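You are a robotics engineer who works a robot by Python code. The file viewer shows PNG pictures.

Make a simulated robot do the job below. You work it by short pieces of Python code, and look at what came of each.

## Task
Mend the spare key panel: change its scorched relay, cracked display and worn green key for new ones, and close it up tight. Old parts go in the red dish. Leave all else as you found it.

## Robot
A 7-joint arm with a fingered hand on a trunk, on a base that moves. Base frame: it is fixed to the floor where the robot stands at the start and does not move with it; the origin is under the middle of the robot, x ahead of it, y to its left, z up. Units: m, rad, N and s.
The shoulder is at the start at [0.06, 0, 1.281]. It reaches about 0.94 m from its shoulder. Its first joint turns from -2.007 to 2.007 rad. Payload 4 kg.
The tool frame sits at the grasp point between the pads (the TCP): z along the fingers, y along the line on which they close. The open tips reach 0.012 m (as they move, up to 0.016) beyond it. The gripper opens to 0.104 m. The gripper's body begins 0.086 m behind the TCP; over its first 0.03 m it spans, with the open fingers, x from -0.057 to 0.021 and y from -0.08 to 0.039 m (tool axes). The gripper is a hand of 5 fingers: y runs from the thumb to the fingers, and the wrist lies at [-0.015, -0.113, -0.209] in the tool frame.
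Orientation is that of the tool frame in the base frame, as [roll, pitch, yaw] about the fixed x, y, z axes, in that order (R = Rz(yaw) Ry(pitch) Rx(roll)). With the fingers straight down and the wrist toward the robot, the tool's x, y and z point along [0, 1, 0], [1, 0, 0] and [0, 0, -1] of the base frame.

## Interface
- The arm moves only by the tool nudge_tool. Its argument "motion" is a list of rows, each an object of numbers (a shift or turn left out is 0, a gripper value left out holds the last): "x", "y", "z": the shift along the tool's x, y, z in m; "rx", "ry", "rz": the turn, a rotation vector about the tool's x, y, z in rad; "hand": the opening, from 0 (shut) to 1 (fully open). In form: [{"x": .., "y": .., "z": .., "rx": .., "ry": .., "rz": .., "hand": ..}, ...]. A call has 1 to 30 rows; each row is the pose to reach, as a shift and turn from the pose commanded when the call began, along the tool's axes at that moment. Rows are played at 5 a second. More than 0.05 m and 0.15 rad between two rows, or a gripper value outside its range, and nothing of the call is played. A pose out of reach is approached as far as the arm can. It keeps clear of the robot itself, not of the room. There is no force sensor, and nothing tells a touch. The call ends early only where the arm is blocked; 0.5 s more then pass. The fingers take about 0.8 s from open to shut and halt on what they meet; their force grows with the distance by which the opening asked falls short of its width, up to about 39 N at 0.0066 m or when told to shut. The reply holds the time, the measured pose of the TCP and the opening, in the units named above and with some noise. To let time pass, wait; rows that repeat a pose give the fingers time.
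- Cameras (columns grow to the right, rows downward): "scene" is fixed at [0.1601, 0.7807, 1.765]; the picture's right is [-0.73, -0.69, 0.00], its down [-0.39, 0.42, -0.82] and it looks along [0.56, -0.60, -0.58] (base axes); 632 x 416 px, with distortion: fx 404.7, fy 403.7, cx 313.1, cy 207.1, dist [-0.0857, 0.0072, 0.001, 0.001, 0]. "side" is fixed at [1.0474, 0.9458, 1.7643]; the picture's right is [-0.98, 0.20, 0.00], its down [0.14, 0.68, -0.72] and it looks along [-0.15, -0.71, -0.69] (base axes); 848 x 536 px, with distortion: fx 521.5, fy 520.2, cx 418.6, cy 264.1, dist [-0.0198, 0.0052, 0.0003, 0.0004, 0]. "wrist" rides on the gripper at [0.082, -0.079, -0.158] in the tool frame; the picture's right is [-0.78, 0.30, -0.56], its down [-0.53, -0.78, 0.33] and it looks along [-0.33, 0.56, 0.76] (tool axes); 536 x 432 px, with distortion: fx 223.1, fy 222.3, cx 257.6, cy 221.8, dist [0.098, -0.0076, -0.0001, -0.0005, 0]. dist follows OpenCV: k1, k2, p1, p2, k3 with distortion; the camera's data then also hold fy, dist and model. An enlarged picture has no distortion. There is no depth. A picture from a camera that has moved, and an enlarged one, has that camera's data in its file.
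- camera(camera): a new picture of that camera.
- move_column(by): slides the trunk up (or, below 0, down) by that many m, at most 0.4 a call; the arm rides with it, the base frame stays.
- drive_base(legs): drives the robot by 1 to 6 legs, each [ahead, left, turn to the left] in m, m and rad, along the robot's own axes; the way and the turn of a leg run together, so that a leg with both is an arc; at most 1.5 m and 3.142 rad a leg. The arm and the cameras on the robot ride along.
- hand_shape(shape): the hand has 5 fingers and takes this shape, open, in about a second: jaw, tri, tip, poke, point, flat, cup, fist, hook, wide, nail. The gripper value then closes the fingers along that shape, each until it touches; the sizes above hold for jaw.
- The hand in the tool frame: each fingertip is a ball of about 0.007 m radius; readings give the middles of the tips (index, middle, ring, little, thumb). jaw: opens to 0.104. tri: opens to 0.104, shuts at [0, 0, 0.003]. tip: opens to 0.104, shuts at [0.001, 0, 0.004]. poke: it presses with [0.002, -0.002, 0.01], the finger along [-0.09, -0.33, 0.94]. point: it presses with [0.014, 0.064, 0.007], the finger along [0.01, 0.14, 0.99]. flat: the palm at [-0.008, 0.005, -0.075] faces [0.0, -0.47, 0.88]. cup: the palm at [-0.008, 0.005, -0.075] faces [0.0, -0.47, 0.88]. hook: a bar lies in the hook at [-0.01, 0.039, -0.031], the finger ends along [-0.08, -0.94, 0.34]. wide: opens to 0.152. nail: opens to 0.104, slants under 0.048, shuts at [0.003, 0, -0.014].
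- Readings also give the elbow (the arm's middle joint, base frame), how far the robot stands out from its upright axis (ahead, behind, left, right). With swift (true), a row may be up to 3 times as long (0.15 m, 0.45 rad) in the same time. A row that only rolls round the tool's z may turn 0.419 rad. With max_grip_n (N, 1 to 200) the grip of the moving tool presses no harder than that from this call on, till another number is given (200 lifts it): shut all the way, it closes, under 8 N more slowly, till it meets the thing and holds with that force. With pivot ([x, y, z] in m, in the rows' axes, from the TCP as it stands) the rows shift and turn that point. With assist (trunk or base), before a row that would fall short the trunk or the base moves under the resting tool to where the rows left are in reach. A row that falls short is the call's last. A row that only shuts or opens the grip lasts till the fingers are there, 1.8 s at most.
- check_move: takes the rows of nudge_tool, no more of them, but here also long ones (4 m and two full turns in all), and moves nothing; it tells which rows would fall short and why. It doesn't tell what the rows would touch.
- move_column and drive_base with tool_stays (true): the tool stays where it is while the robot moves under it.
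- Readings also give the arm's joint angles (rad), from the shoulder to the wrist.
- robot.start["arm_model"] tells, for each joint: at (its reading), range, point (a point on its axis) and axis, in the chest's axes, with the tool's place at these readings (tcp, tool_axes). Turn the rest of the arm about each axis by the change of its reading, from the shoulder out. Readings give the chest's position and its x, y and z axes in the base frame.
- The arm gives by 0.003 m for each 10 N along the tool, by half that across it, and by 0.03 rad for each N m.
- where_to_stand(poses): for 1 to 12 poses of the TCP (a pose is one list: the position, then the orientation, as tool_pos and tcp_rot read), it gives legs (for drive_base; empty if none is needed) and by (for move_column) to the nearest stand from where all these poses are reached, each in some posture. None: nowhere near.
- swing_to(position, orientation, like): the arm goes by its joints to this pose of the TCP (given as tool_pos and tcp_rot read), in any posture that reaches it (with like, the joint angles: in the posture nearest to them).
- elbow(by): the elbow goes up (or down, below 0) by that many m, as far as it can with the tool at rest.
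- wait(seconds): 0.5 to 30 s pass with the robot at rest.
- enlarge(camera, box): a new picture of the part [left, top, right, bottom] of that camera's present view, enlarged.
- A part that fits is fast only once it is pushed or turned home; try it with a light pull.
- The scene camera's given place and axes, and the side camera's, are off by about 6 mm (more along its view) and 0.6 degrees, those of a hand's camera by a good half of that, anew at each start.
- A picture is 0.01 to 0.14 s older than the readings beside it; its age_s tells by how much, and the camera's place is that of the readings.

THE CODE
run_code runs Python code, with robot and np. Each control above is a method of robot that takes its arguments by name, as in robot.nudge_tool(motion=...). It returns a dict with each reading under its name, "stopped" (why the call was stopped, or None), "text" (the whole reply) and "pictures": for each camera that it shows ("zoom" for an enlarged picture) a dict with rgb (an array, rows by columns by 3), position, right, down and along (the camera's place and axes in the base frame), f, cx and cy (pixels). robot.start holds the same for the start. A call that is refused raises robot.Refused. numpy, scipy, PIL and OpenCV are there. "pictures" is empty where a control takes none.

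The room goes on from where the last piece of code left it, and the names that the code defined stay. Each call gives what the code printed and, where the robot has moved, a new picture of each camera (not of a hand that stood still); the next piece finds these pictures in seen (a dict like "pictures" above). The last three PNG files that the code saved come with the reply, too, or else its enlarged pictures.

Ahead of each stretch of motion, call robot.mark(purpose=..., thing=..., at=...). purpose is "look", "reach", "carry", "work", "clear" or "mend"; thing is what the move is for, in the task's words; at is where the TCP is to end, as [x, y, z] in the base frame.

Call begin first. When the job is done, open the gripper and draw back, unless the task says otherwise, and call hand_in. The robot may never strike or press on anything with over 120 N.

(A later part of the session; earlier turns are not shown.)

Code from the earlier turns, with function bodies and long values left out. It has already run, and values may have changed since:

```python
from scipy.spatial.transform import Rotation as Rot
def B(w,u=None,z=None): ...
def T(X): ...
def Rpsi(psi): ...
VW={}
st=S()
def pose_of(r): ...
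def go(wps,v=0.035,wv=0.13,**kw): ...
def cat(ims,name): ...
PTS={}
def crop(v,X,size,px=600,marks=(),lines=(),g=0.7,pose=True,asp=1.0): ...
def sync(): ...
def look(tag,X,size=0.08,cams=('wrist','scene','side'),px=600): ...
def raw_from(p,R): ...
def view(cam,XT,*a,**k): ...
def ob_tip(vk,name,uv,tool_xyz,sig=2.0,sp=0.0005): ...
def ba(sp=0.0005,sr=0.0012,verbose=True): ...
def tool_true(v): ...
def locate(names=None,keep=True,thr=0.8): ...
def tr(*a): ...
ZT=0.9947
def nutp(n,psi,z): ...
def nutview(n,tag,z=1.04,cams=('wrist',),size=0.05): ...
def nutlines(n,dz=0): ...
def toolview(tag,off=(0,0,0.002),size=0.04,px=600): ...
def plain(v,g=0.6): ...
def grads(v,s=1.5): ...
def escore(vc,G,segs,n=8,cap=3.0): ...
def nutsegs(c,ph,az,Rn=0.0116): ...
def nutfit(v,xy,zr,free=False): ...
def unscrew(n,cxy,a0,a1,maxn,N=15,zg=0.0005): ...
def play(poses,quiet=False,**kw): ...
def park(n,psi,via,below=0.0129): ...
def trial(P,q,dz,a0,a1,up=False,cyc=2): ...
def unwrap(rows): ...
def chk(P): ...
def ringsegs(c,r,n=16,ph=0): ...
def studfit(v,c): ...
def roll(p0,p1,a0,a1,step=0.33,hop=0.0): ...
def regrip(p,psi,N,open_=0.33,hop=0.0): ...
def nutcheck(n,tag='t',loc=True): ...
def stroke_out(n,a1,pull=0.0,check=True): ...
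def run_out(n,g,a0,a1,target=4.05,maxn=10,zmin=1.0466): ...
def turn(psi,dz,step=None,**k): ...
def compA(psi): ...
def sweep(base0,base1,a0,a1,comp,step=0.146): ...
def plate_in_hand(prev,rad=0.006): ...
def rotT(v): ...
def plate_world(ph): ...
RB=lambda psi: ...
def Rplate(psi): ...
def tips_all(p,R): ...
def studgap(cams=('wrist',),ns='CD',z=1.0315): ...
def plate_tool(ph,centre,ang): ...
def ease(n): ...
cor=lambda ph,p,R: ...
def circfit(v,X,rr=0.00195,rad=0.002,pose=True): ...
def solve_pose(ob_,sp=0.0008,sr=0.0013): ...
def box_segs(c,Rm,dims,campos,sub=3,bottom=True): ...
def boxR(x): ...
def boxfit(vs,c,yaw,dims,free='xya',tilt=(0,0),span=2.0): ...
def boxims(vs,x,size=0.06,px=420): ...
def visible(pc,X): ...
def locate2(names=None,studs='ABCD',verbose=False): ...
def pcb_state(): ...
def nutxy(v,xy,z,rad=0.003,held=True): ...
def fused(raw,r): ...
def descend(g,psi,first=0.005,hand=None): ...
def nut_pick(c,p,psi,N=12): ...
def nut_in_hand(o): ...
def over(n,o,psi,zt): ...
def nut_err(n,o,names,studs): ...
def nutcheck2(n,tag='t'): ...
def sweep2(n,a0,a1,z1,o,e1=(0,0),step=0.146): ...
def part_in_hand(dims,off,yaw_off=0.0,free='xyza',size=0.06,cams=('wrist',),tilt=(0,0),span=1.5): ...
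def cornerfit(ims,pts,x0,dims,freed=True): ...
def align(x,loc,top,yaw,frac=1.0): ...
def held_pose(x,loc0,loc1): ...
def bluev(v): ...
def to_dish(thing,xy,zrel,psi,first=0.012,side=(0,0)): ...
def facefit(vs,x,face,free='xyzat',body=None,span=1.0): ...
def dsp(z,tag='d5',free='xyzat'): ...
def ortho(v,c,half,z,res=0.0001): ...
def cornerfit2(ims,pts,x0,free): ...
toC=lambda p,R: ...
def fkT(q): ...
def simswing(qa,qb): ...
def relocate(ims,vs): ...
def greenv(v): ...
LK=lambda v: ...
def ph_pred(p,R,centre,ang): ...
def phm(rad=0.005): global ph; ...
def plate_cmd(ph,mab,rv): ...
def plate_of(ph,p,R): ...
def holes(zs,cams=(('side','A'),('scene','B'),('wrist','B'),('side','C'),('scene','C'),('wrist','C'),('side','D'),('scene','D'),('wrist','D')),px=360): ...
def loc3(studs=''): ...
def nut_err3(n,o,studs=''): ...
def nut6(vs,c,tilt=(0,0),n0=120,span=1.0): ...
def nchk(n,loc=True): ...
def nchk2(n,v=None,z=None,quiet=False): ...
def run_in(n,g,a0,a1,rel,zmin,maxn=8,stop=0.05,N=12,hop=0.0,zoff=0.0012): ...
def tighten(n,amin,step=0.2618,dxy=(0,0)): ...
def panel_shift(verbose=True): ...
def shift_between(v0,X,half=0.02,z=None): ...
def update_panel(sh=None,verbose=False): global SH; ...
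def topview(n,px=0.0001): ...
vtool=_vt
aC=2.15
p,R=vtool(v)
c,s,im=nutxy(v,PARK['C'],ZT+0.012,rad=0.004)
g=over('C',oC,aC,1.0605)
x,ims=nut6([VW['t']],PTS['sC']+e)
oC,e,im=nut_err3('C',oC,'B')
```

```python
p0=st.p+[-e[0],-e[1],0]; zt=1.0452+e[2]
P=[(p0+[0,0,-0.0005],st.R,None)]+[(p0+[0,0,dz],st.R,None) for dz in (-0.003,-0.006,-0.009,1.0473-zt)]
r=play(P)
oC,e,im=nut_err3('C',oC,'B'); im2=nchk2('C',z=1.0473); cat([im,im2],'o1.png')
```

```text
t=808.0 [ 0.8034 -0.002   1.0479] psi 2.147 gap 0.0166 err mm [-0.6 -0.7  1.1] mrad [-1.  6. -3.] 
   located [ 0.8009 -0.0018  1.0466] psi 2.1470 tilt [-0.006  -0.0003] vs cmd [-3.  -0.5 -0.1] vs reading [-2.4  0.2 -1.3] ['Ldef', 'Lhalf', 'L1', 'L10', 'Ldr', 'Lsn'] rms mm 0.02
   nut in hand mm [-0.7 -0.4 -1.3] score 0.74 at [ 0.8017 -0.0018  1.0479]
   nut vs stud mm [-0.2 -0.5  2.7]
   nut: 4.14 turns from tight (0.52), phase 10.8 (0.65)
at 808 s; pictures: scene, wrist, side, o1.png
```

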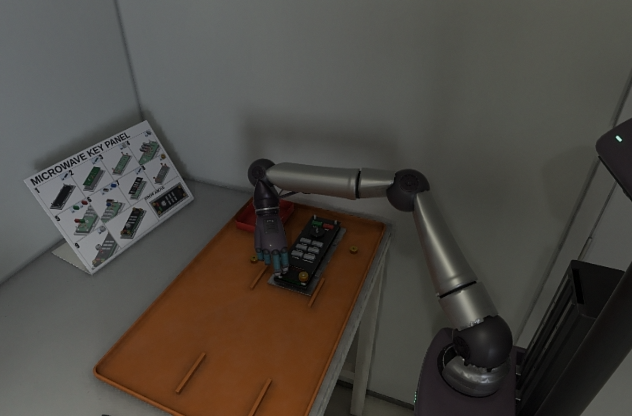

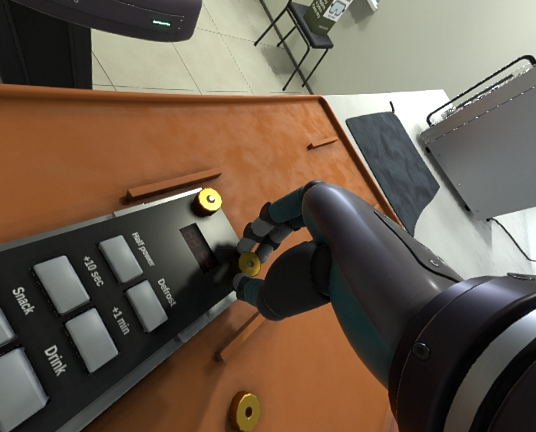

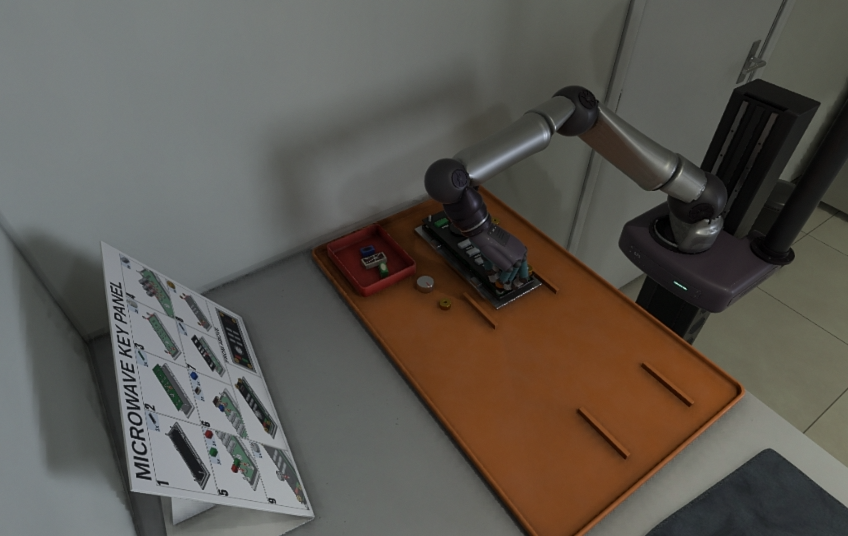

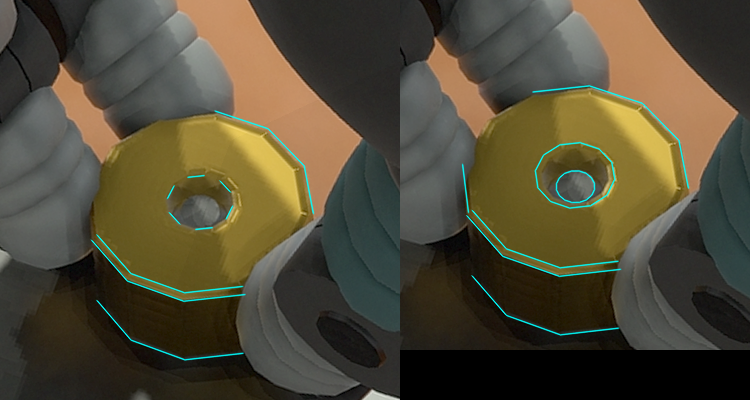

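```python
robot.mark(purpose='work',thing='nut of the key panel',at=B(*st.p).tolist())
r=play(sweep2('C',aC,-2.25,st.p[2]-0.0013,oC,(-0.0015,0),step=0.148)); st.psi=-2.25
loc3('AB'); im=nchk2('C'); print(st.nut['c'],PTS['sC'], r['joint angles']); im.save('o1.png')
```

```text
t=814.5 [ 0.8036 -0.0004  1.0472] psi -2.245 gap 0.0147 err mm [-0.2  1.6  1.7] mrad [-5. -1.  5.] 
   located [ 0.8027 -0.0022  1.0465] psi -2.2421 tilt [ 0.0012 -0.0015] vs cmd [-1.  -0.2  1. ] vs reading [-0.8 -1.8 -0.7] ['Ldef', 'Lhalf', 'L1', 'L10', 'Ldr', 'Lsn', 'Lsta', 'sA', 'sB'] rms mm 0.14
   nut: 3.20 turns from tight (0.57), phase 0.2 (0.75)
[ 0.8014 -0.0016  1.0463] [ 0.8019 -0.0013  1.0452] [-0.077, 0.658, -0.052, 1.216, -0.454, 1.698, 2.316]
at 815 s; pictures: scene, wrist, side, o1.png
```

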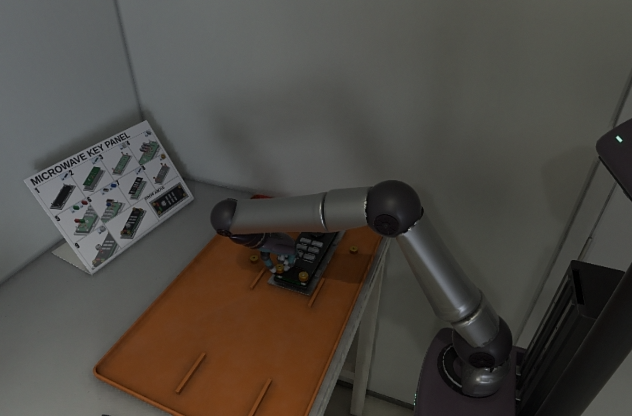

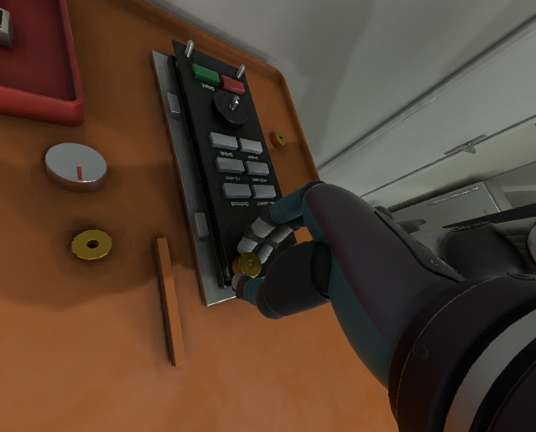

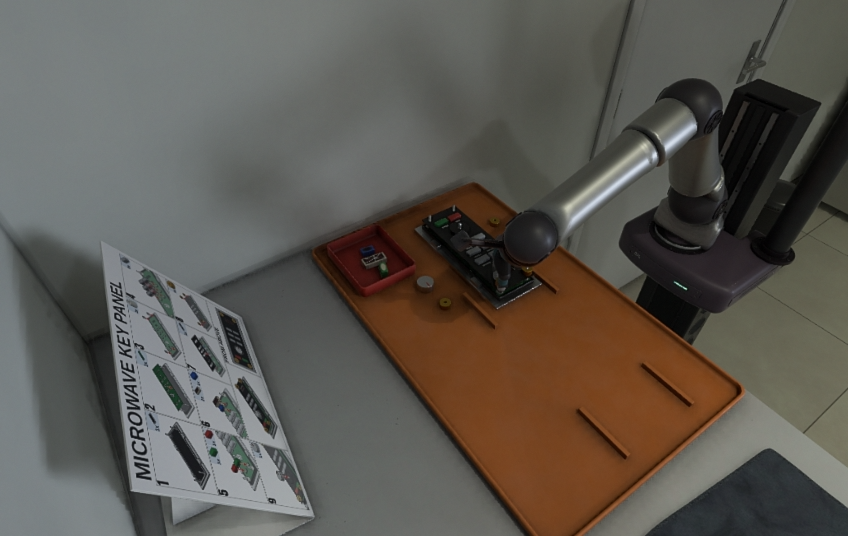

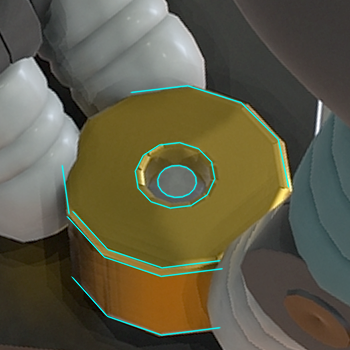

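```python
gC=PTS['sC'][:2]+[0.0017,0.0002]
relC=run_in('C',gC,2.15,-2.25,3.25,1.0452,maxn=4,stop=0.2,N=12)
print(relC, st.p)
```

```text
nut: 2.56 turns from tight (0.74), phase 9.2 (0.81)
   t=827 expected 2.55 tips [[8.3, 13.6, 4.0], [-8.5, 12.8, 3.4], [-0.1, -15.5, 3.7]] 
   nut: 2.08 turns from tight (0.64), phase 29.3 (0.74)
   t=839 expected 1.85 tips [[9.9, 13.6, 4.3], [-9.1, 13.6, 3.4], [-0.1, -15.5, 3.7]] 
   nut: 1.13 turns from tight (0.60), phase 20.5 (0.73)
   t=852 expected 1.26 tips [[9.2, 15.2, 4.4], [-9.3, 13.8, 3.9], [0.8, -15.1, 3.1]] 
   nut: 0.51 turns from tight (0.66), phase 7.9 (0.72)
   t=864 expected 0.50 tips [[9.2, 15.2, 4.4], [-10.2, 14.5, 4.3], [-0.7, -15.8, 2.7]] 
0.5019032467546003 [ 0.8036 -0.0011  1.0448]
at 864 s; pictures: scene, wrist, side, o1.png
```

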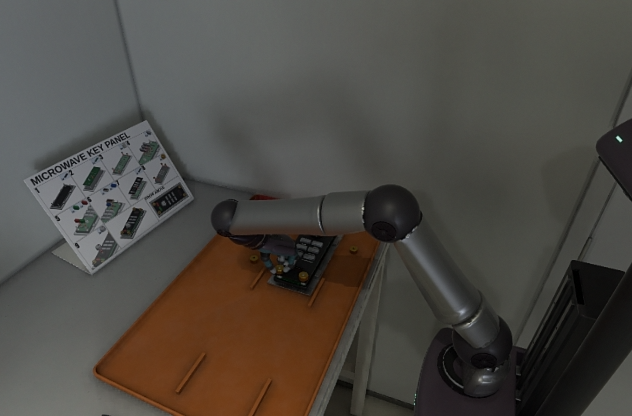

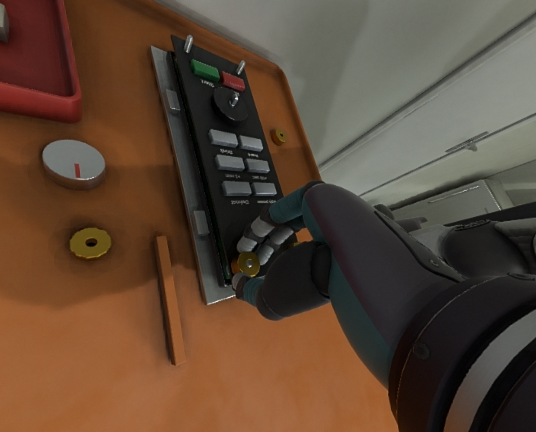

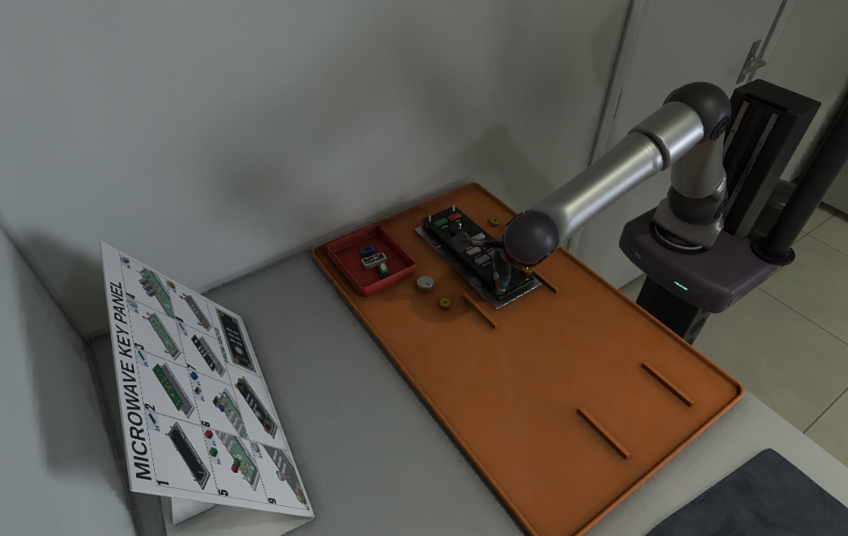

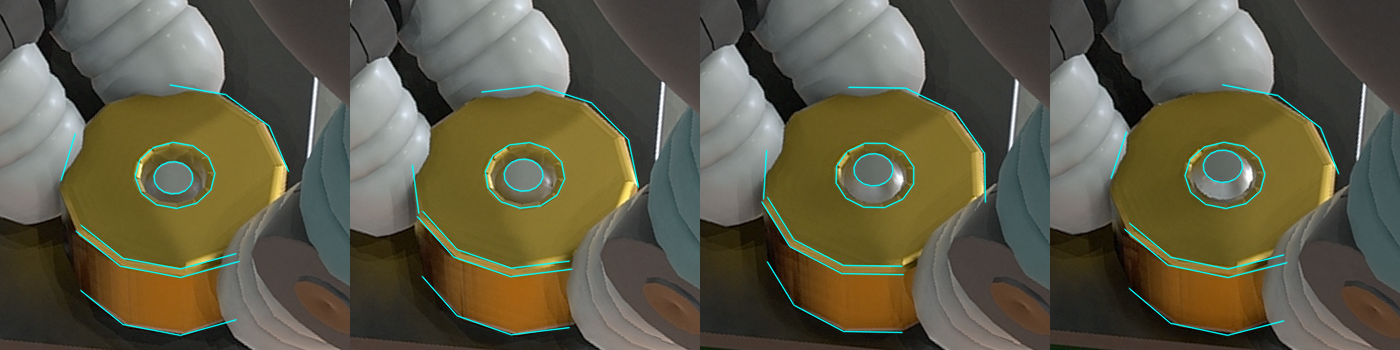

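```python
regrip([gC[0],gC[1],1.0448],1.6,12)
r=turn(-2.25,-0.0006,quiet=True); im=nchk2('C'); im.save('o1.png'); print((np.array(r['fingertips'])[[0,1,4]]*1000).round(1).tolist())
loc3('AB'); print(st.nut['c'], panel_shift())
```

```text
nut: 0.08 turns from tight (0.75), phase 9.8 (0.63)
[[8.2, 7.4, 3.6], [-8.8, 11.5, 4.8], [0.0, -14.0, 1.8]]
   located [ 0.8005 -0.0029  1.044 ] psi -2.2434 tilt [ 0.0003 -0.0033] vs cmd [-3.1 -1.8 -0.2] vs reading [-2.  -1.6 -0.6] ['Ldef', 'Lhalf', 'L1', 'L10', 'Ldr', 'Lsn', 'Lsta', 'sA', 'sB'] rms mm 0.17
scene Lhalf [0.6 3.4] 0.96
scene L1 [0.6 3.3] 0.87
scene L10 [0.7 3.3] 0.95
scene Ldr [0.6 3.1] 0.96
scene Lsn [0.5 3.3] 0.95
side Ldef [0.6 3.3] 0.98
side L1 [0.5 3.3] 0.98
side L10 [0.7 3.4] 0.85
side Ldr [0.5 3.3] 0.95
side Lsta [0.4 3.3] 0.86
side Lsto [0.6 3.3] 0.94
   plate shift mm [0.57 3.3 ] turn mrad -1.0 n 11
[ 0.8031 -0.0018  1.0432] [ 0.0006  0.0033 -0.001 ]
at 875 s; pictures: scene, wrist, side, o1.png
```

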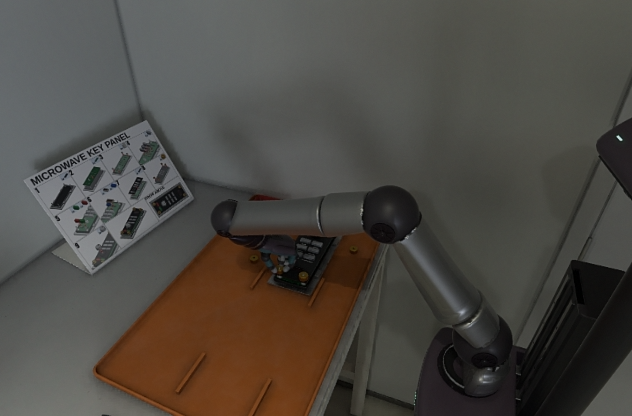

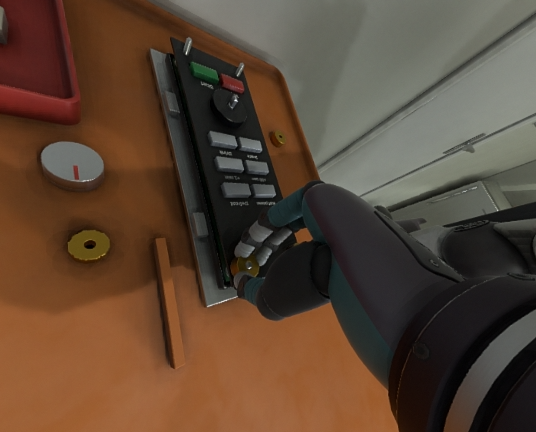

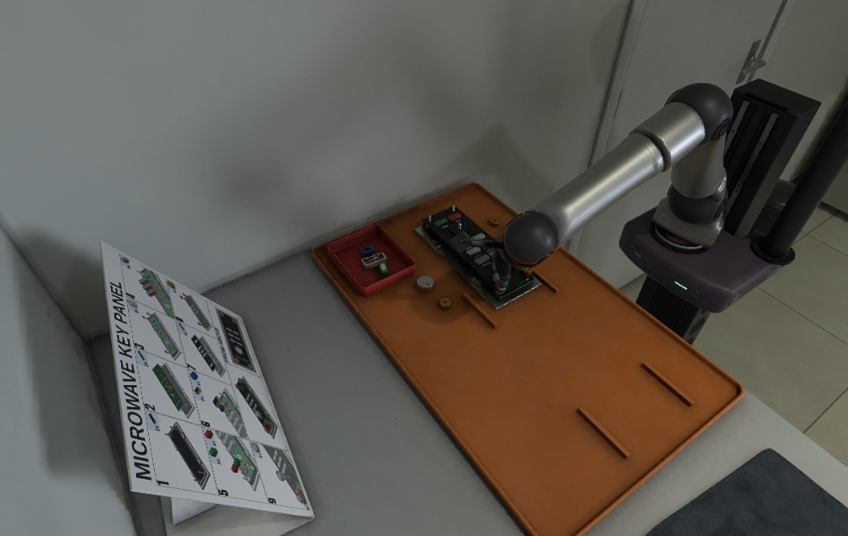

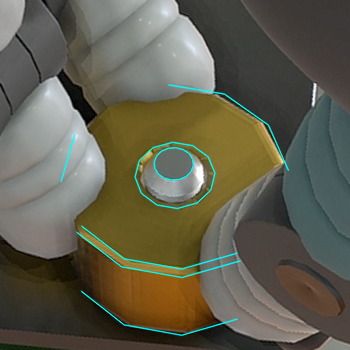

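```python
mv=update_panel()
gC=PTS['sC'][:2]+[0.0019,0.0008]
r=regrip([gC[0],gC[1],1.0430],-1.0,24); print((np.array(r['fingertips'])[[0,1,4]]*1000).round(1).tolist())
loc3('AB'); im=nchk2('C'); print(st.nut['c'],PTS['sC']); im.save('o1.png')
```

```text
plate shift mm [0.57 3.3 ] turn mrad -1.0 n 11
[[10.2, 8.5, 5.1], [-9.2, 13.4, 4.2], [-1.1, -15.6, 3.8]]
   located [0.8059 0.     1.0431] psi -1.0003 tilt [0.0017 0.0017] vs cmd [1.6 0.2 0.1] vs reading [ 1.6  0.6 -1.8] ['sA'] rms mm 0.02
   nut: -0.38 turns from tight (0.54), phase 15.1 (0.50)
[ 0.8026 -0.0014  1.0427] [ 0.8024 -0.001   1.0452]
at 880 s; pictures: scene, wrist, side, o1.png
```

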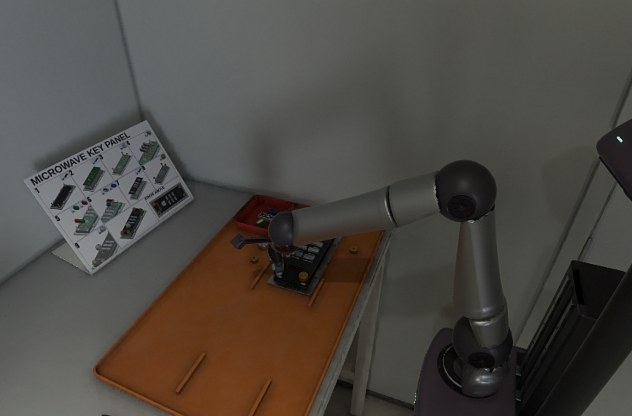

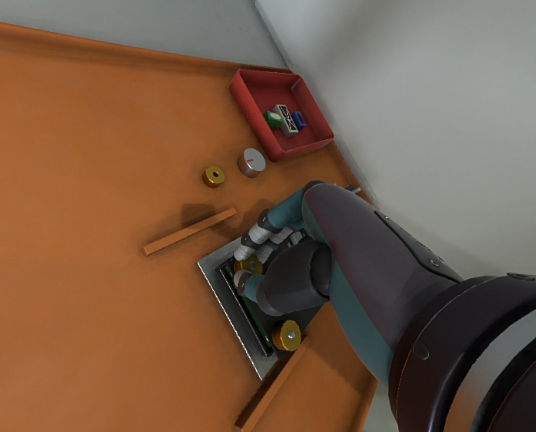

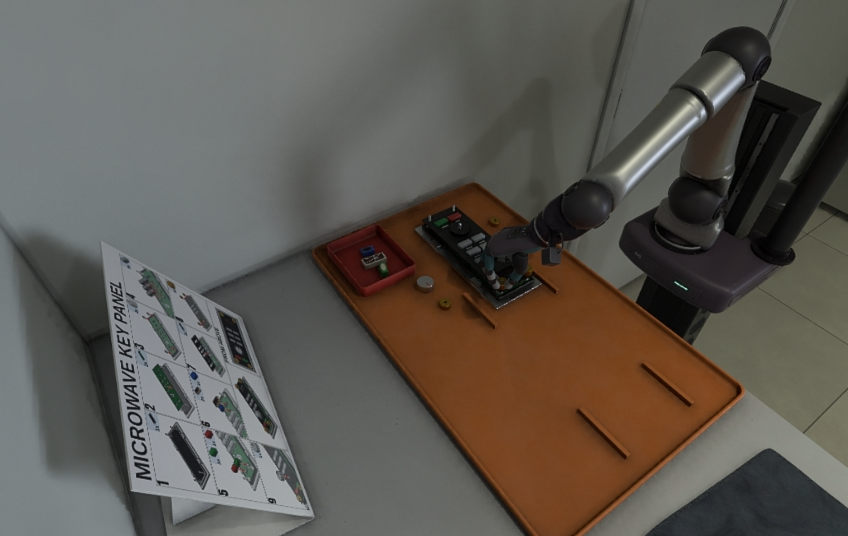

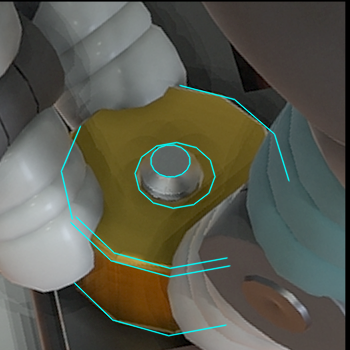

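```python
ims=[topview('C')]
for k in range(2):
    a=st.psi-0.2618; r=play([(st.p,Rpsi(st.psi-0.1309),None),(st.p,Rpsi(a),None)]); st.psi=a
    nchk2('C'); ims.append(topview('C')); print((np.array(r['fingertips'])[[0,1,4]]*1000).round(1).tolist())
cat(ims,'o1.png'); print(panel_shift())
```

```text
t=880.7 [0.8091 0.001  1.0433] psi -1.258 gap 0.0057 err mm [4.8 1.2 0.3] mrad [-3. -8.  4.] 
   nut: 4.70 turns from tight (0.13), phase 4.3 (0.35)
[[6.0, 5.8, 3.2], [-10.1, 14.3, 4.8], [4.7, -7.9, 1.9]]
t=881.6 [0.8091 0.0007 1.0458] psi -1.514 gap 0.0056 err mm [4.7 0.9 2.8] mrad [-9. -7. 10.] 
   nut: -1.02 turns from tight (0.29), phase 25.6 (0.36)
[[6.0, 5.8, 3.2], [-10.1, 14.3, 4.8], [2.7, -7.9, 1.6]]
scene Lhalf [0.3 3.2] 0.96
scene L10 [0.3 3. ] 0.95
scene Ldr [0.1 3. ] 0.96
scene Lsn [0.1 3.1] 0.94
side L1 [0.2 3.1] 0.94
side Ldr [0.1 3.1] 0.99
side Lsn [0.1 3.1] 0.97
side Lsta [-0.1  3. ] 0.87
side Lsto [-0.   3.1] 0.93
   plate shift mm [0.12 3.08] turn mrad -2.3 n 9
[ 0.0001  0.0031 -0.0023]
at 882 s; pictures: scene, wrist, side, o1.png
```

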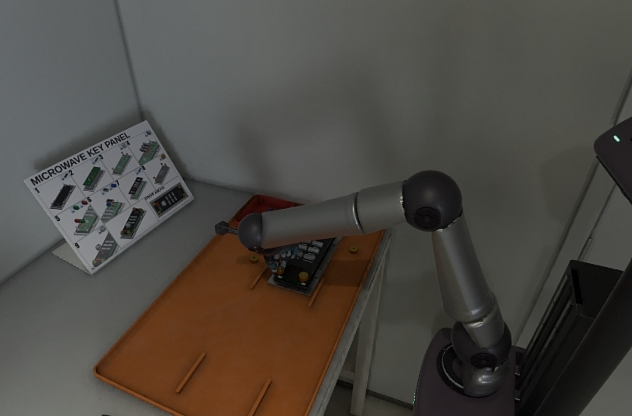

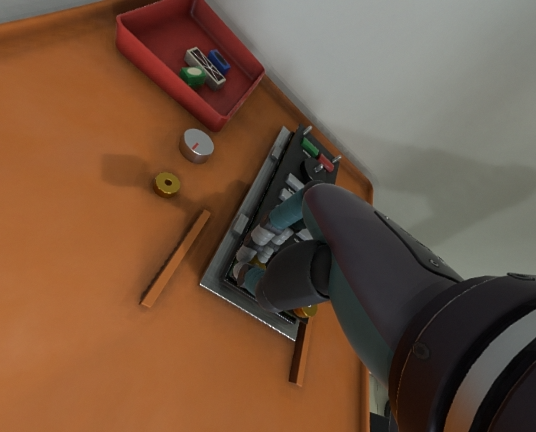

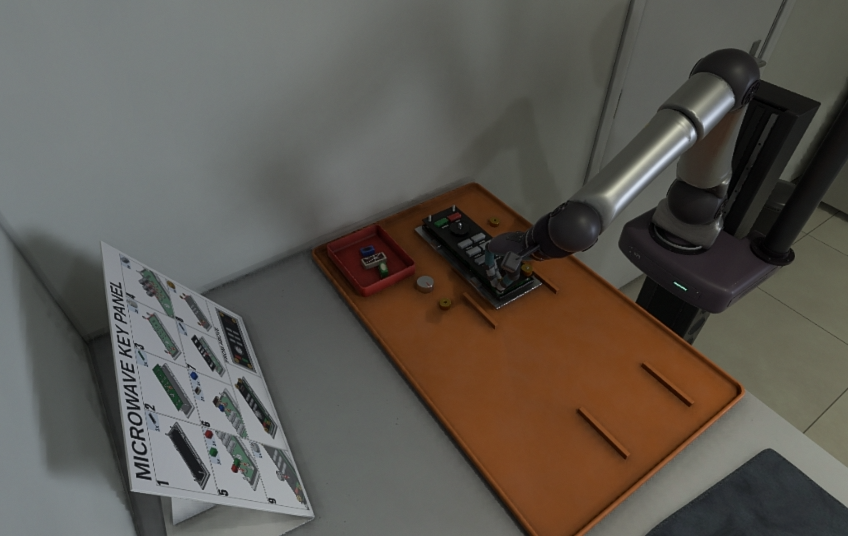

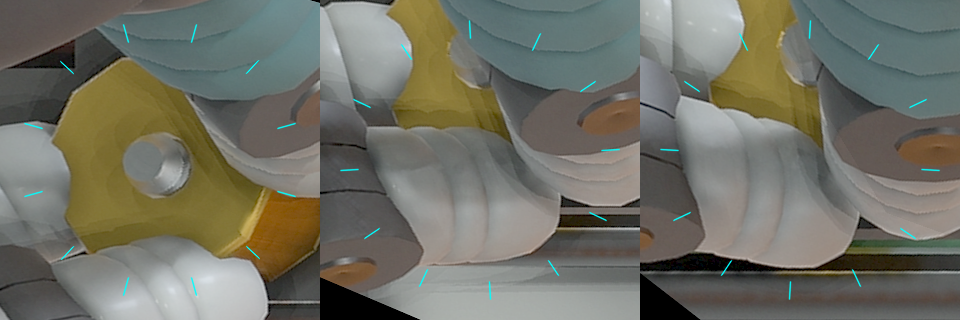

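```python
mv=update_panel()
robot.mark(purpose='mend',thing='nut of the key panel',at=B(*PTS['sC'][:2],1.0432).tolist())
g=np.array([*PTS['sC'][:2],1.0434])
P=[(st.p,st.R,0.33)]+[(g,Rpsi(a),None) for a in (-1.4,-1.3)]
r=play(P); st.psi=-1.3
loc3('AB'); im=nchk2('C',z=1.0431); p,R=vtool(VW['t']); print('nut',st.nut['c'],'tool',p,'in hand',(R.T@B(st.nut['c']-p)*1000).round(1)); cat([im,topview('C')],'o1.png')
```

```text
plate shift mm [0.12 3.08] turn mrad -2.3 n 9
t=883.9 [ 0.8024 -0.0003  1.0441] psi -1.298 gap 0.0359 err mm [0.3 0.9 0.7] mrad [-2.  1.  2.] 
   located [ 0.8021 -0.0013  1.0427] psi -1.2987 tilt [-0.0007 -0.0009] vs cmd [-0.  -0.1 -0.7] vs reading [-0.3 -1.  -1.4] ['Lsta', 'sA', 'sB'] rms mm 0.21
   nut: -0.07 turns from tight (0.64), phase 22.9 (0.62)
nut [ 0.8018 -0.0013  1.043 ] tool [ 0.8021 -0.0013  1.0427] in hand [-0.3 -0.1 -0.4]
at 884 s; pictures: scene, wrist, side, o1.png
```

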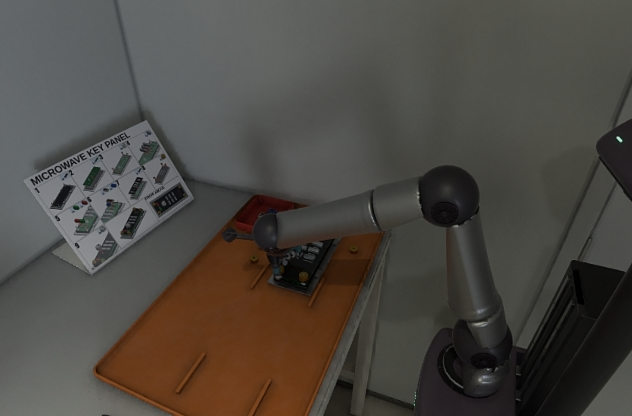

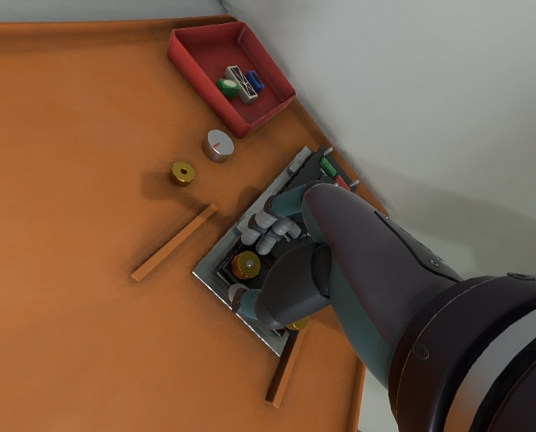

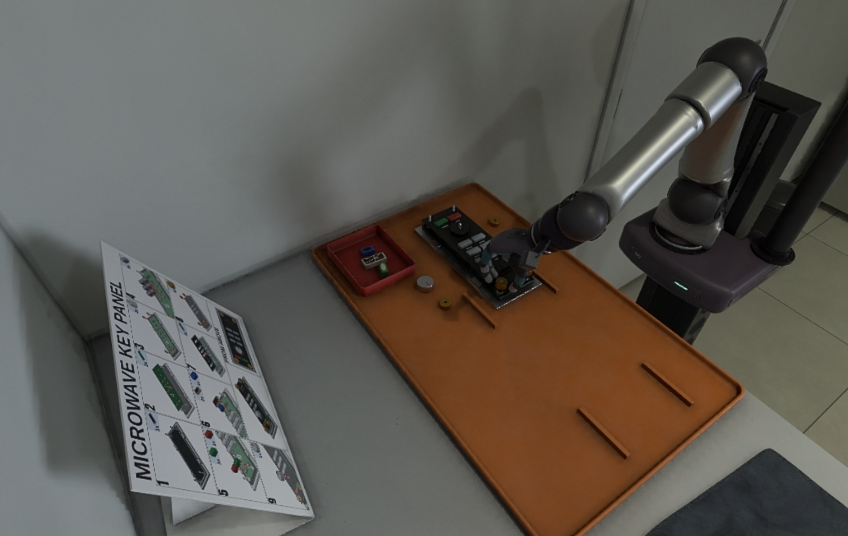

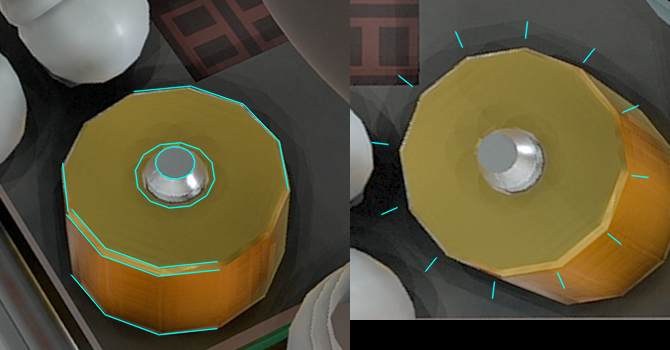

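```python
robot.mark(purpose='work',thing='nut of the key panel',at=B(*st.p).tolist())
r=play([(st.p,st.R,0.0)],max_grip_n=24); print((np.array(r['fingertips'])[[0,1,4]]*1000).round(1).tolist())
def tstep(n,dxy=(0,0),step=0.2618):
    prev=st.nut['ph']; a=st.psi-step; d3=np.array([dxy[0],dxy[1],0])
    r=play([(st.p+d3/2,Rpsi(st.psi-step/2),None),(st.p+d3,Rpsi(a),None)],quiet=True); st.psi=a
    nchk2(n,z=1.0430); d=np.degrees((prev-st.nut['ph']+np.radians(7))%(np.pi/6))-7
    p,R=vtool(VW['t']); o=R.T@B(st.nut['c']-p)
    print('   psi %.2f followed %.1f deg'%(a,d),'in hand',(o*1000).round(1),'gap',r['finger_gap'],(np.array(r['fingertips'])[[0,1,4]]*1000).round(1).tolist())
    return d,topview(n),r
nchk2('C',z=1.043); ims=[topview('C')]
for k in range(2):
    d,im,r=tstep('C',(0.0003,0.0001)); ims.append(im)
    if r['finger_gap']<0.009: break
cat(ims,'o1.png')
```

```text
t=885.6 [ 0.8028 -0.0005  1.0439] psi -1.298 gap 0.0161 err mm [0.7 0.8 0.5] mrad [-2. -0.  2.] 
[[9.0, 9.3, 2.1], [-8.6, 14.0, 2.9], [0.9, -15.7, 1.5]]
   nut: -0.43 turns from tight (0.55), phase 15.3 (0.59)
   nut: -0.08 turns from tight (0.65), phase 24.7 (0.51)
   psi -1.56 followed 20.6 deg in hand [ 0.8 -2.6 -1.4] gap 0.0073 [[10.6, 6.4, 3.9], [-4.2, 11.8, 2.5], [-2.0, -12.9, 2.2]]
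at 887 s; pictures: scene, wrist, side, o1.png
```

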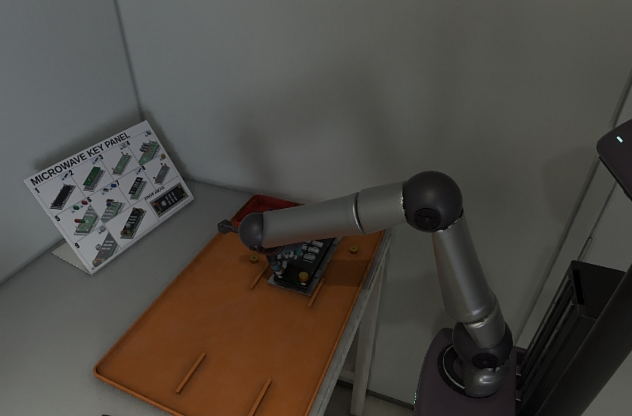

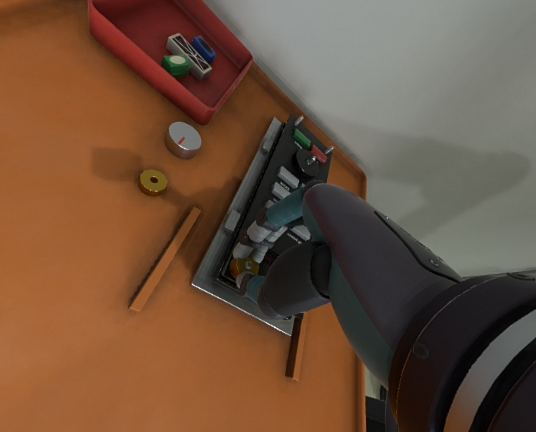

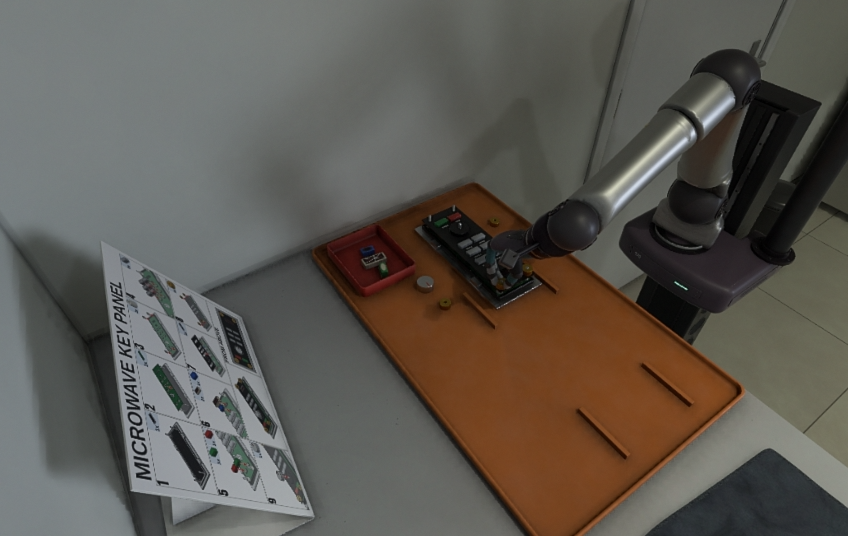

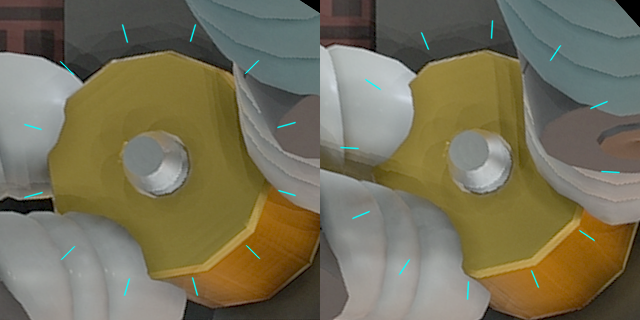

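```python
Rt=lambda a,t=-0.08:Rpsi(a)@Rot.from_rotvec([t,0,0]).as_matrix()
g=np.array([*PTS['sC'][:2],1.0424])
r=play([(st.p,st.R,0.33),(g+[0,0,0.0006],Rt(-1.44,-0.04),None),(g,Rt(-1.3),None)]); st.psi=-1.3
loc3('AB'); im=nchk2('C',z=1.0431); p,R=vtool(VW['t']); print('nut',st.nut['c'],'tool',p,'in hand',(R.T@B(st.nut['c']-p)*1000).round(1),(np.array(r['fingertips'])[[0,1,4]]*1000).round(1).tolist()); cat([im,topview('C')],'o1.png')
```

```text
t=888.6 [ 0.8041 -0.0011  1.0436] psi -1.301 gap 0.034 err mm [1.9 0.2 1.2] mrad [ 0.  1. -1.] 
   located [ 0.8032 -0.0019  1.0421] psi -1.3014 tilt [ 0.0193 -0.0773] vs cmd [ 1.1 -0.7 -0.3] vs reading [-0.9 -0.8 -1.5] ['sA', 'sB'] rms mm 0.05
   nut: -0.06 turns from tight (0.71), phase 27.8 (0.65)
nut [ 0.8023 -0.0013  1.043 ] tool [ 0.8032 -0.0019  1.0421] in hand [-0.7 -0.7 -1. ] [[8.8, 24.3, 3.1], [-8.0, 24.1, 3.3], [0.0, -25.1, 3.4]]
at 889 s; pictures: scene, wrist, side, o1.png
```

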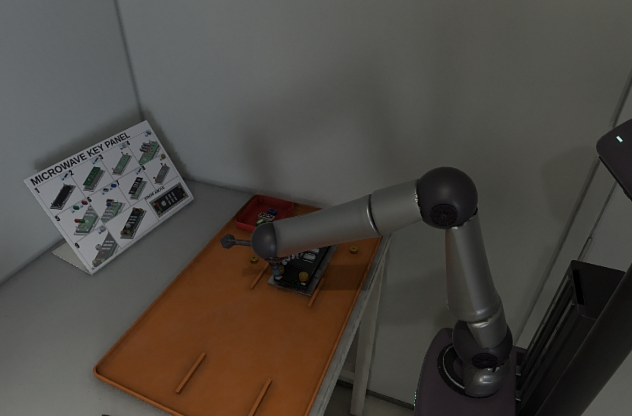

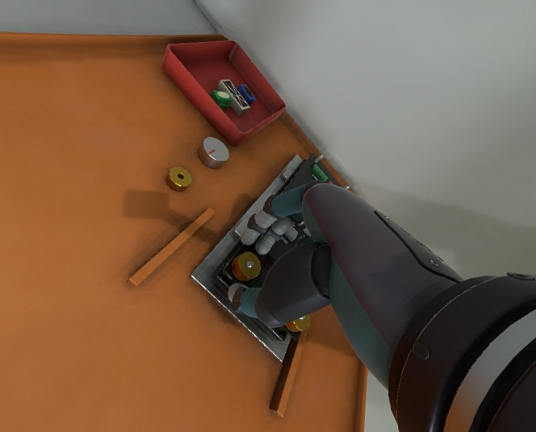

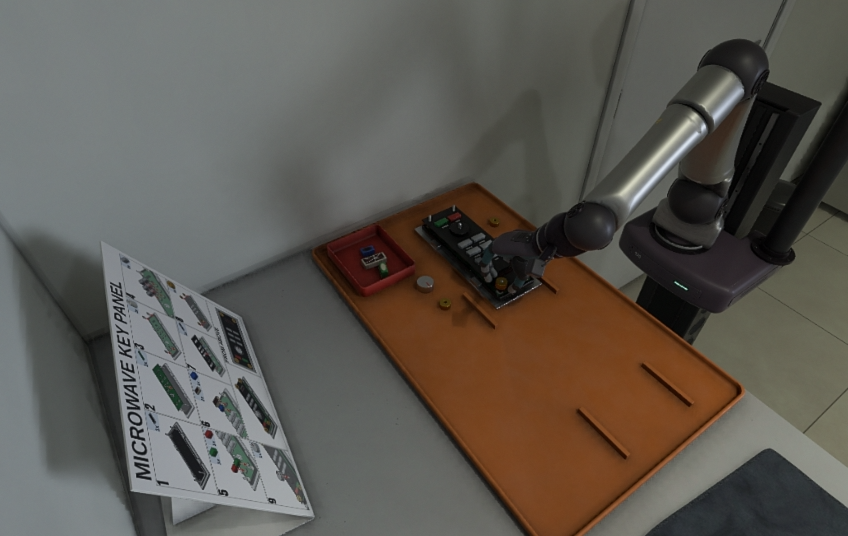

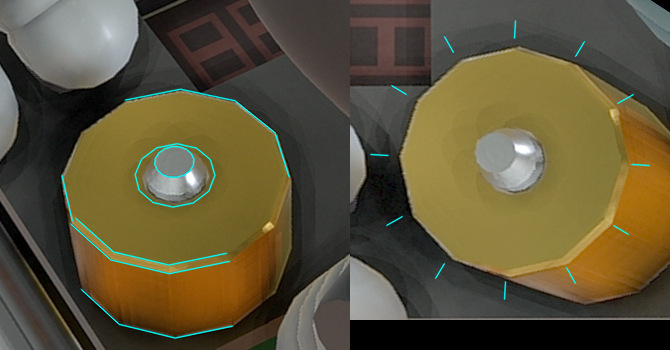

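```python
r=play([(st.p+[-0.0008,0.0003,0],st.R,None),(st.p+[-0.0008,0.0003,0],st.R,0.0)],max_grip_n=18); print((np.array(r['fingertips'])[[0,1,4]]*1000).round(1).tolist())
def tstep(n,dxy=(0,0),step=0.2618):
    prev=st.nut['ph']; a=st.psi-step; d3=np.array([dxy[0],dxy[1],0]); Rz=lambda t:Rot.from_rotvec([0,0,t]).as_matrix()
    r=play([(st.p+d3/2,Rz(-step/2)@st.R,None),(st.p+d3,Rz(-step)@st.R,None)],quiet=True); st.psi=a
    nchk2(n,z=1.0430); d=np.degrees((prev-st.nut['ph']+np.radians(7))%(np.pi/6))-7
    p,R=vtool(VW['t']); o=R.T@B(st.nut['c']-p)
    print('   psi %.2f followed %.1f deg'%(a,d),'in hand',(o*1000).round(1),'gap',r['finger_gap'],(np.array(r['fingertips'])[[0,1,4]]*1000).round(1).tolist())
    return d,topview(n),r
nchk2('C',z=1.043); ims=[topview('C')]
for k in range(2):
    d,im,r=tstep('C',(0.0003,0.0001)); ims.append(im)
    if r['finger_gap']<0.009: break
cat(ims,'o1.png')
```

```text
t=890.3 [ 0.8028 -0.0015  1.0448] psi -1.301 gap 0.0084 err mm [ 1.5 -0.6  2.4] mrad [ 0.  0. -1.] 
[[9.6, 8.6, 3.7], [-8.9, 12.0, 4.5], [-0.2, -13.2, 3.1]]
   nut: -0.37 turns from tight (0.73), phase 21.4 (0.49)
   nut: -0.40 turns from tight (0.63), phase 6.8 (0.53)
   psi -1.56 followed 14.6 deg in hand [-1.5  1.2 -0.3] gap 0.0057 [[10.1, 7.6, 4.0], [-9.7, 12.0, 3.8], [0.2, -11.3, 1.6]]
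at 892 s; pictures: scene, wrist, side, o1.png
```

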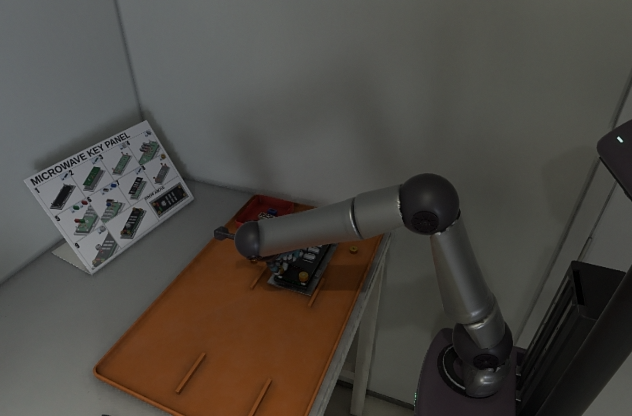

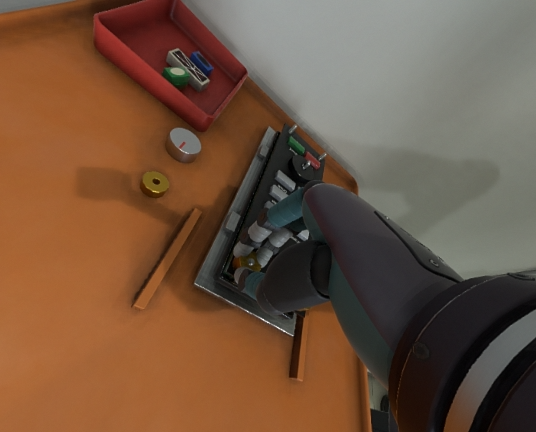

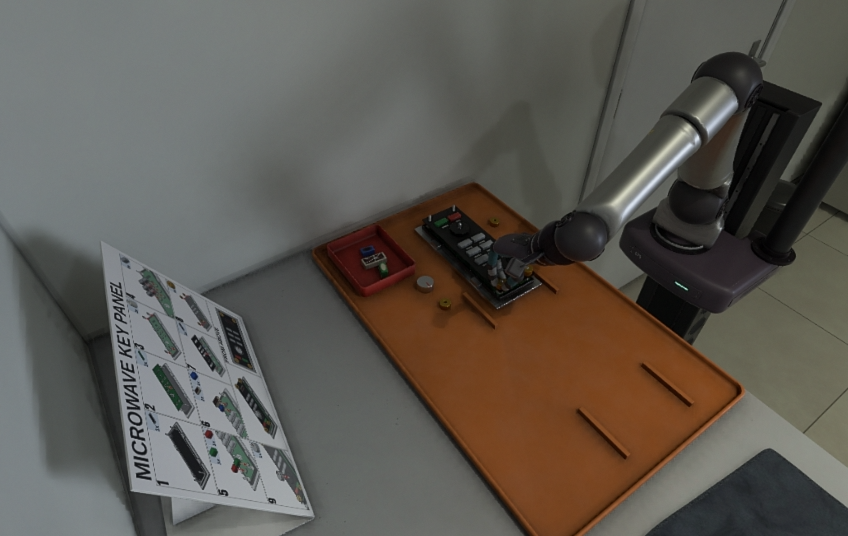

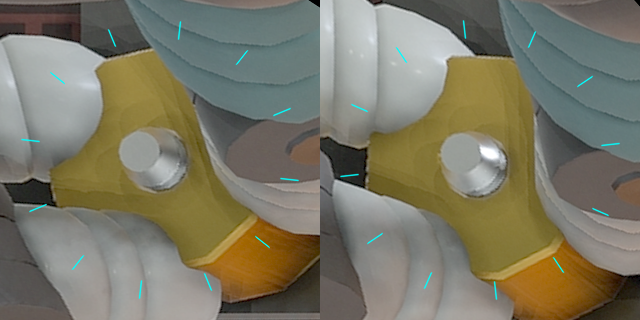

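```python
ims=[topview('C')]
d,im,r=tstep('C',(0.0,0.0)); ims.append(im)
print(pose_of(r)[0]-st.p, panel_shift())
ims.append(crop(VW['t'],st.nut['c'],0.04,400))
cat(ims,'o1.png')
```

```text
nut: -0.18 turns from tight (0.64), phase 21.5 (0.49)
   psi -1.82 followed 15.2 deg in hand [-0.1  1.9 -1. ] gap 0.0057 [[9.6, 9.7, 4.9], [-9.7, 12.0, 3.8], [0.5, -10.1, 2.2]]
scene Lhalf [0.2 2.9] 0.96
scene L10 [0.1 2.6] 0.95
scene Lsn [-0.1  2.7] 0.94
side L1 [0.  2.6] 0.99
side Ldr [-0.   2.7] 0.98
side Lsn [-0.1  2.8] 0.97
side Lsta [-0.5  2.6] 0.87
side Lsto [-0.4  2.7] 0.94
   plate shift mm [-0.06  2.69] turn mrad -4.7 n 8
[0.0011 0.0034 0.0018] [-0.0001  0.0027 -0.0047]
at 893 s; pictures: scene, wrist, side, o1.png
```

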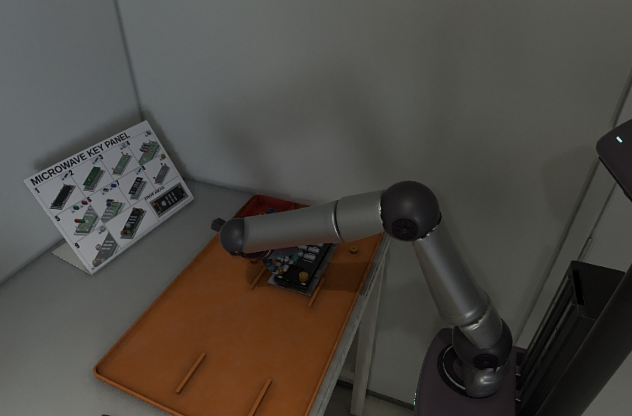

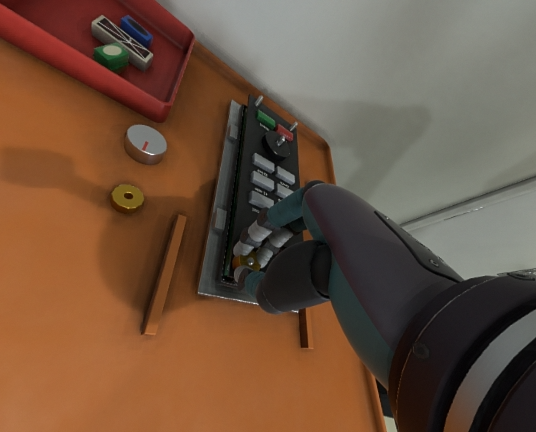

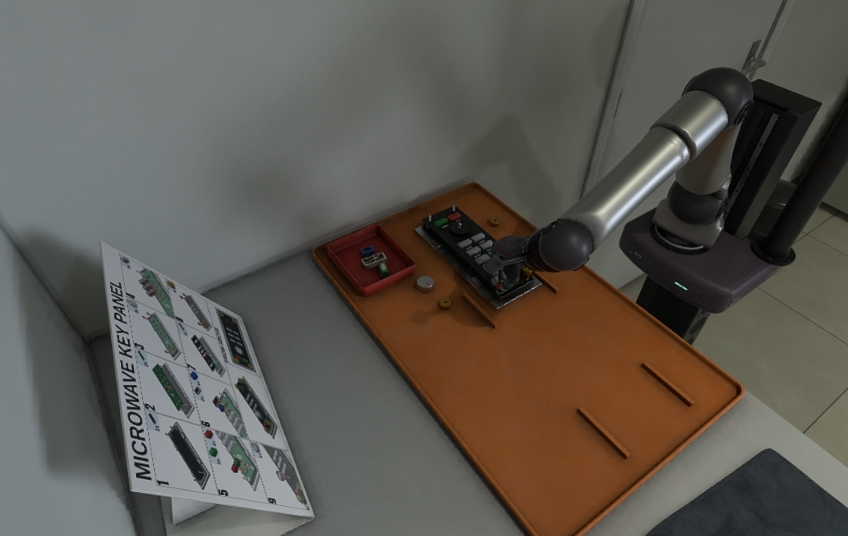

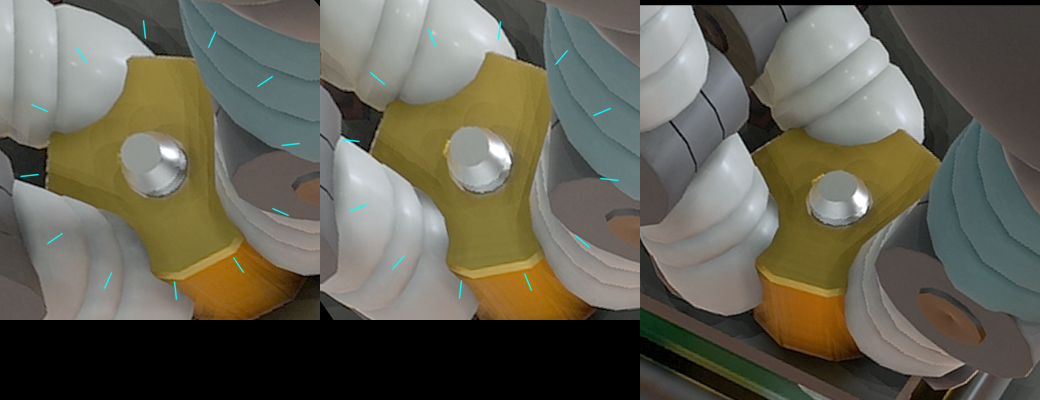

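```python
ims=[topview('C')]
for k in range(2):
    d,im,r=tstep('C',(0.0,0.0)); ims.append(im); print(pose_of(r)[0]-st.p, panel_shift(False))
    if d<5: break
ims.append(crop(VW['t'],st.nut['c'],0.04,400))
cat(ims,'o1.png')
```

```text
nut: -0.15 turns from tight (0.73), phase 4.6 (0.51)
   psi -2.09 followed 17.0 deg in hand [ 1.   1.6 -1.5] gap 0.0055 [[10.9, 11.2, 4.9], [-10.0, 11.5, 5.2], [2.3, -9.8, 2.4]]
   plate shift mm [0.49 3.54] turn mrad -0.1 n 11
[0.0014 0.0031 0.0011] [ 0.0005  0.0035 -0.0001]
   nut: -0.07 turns from tight (0.77), phase 26.6 (0.51)
   psi -2.35 followed 8.0 deg in hand [ 2.9  0.2 -0.3] gap 0.0055 [[9.5, 11.7, 4.8], [-9.3, 9.5, 3.1], [3.0, -11.2, 2.7]]
   plate shift mm [0.56 3.3 ] turn mrad -1.6 n 10
[-0.0004  0.0034  0.0009] [ 0.0006  0.0033 -0.0016]
at 896 s; pictures: scene, wrist, side, o1.png
```

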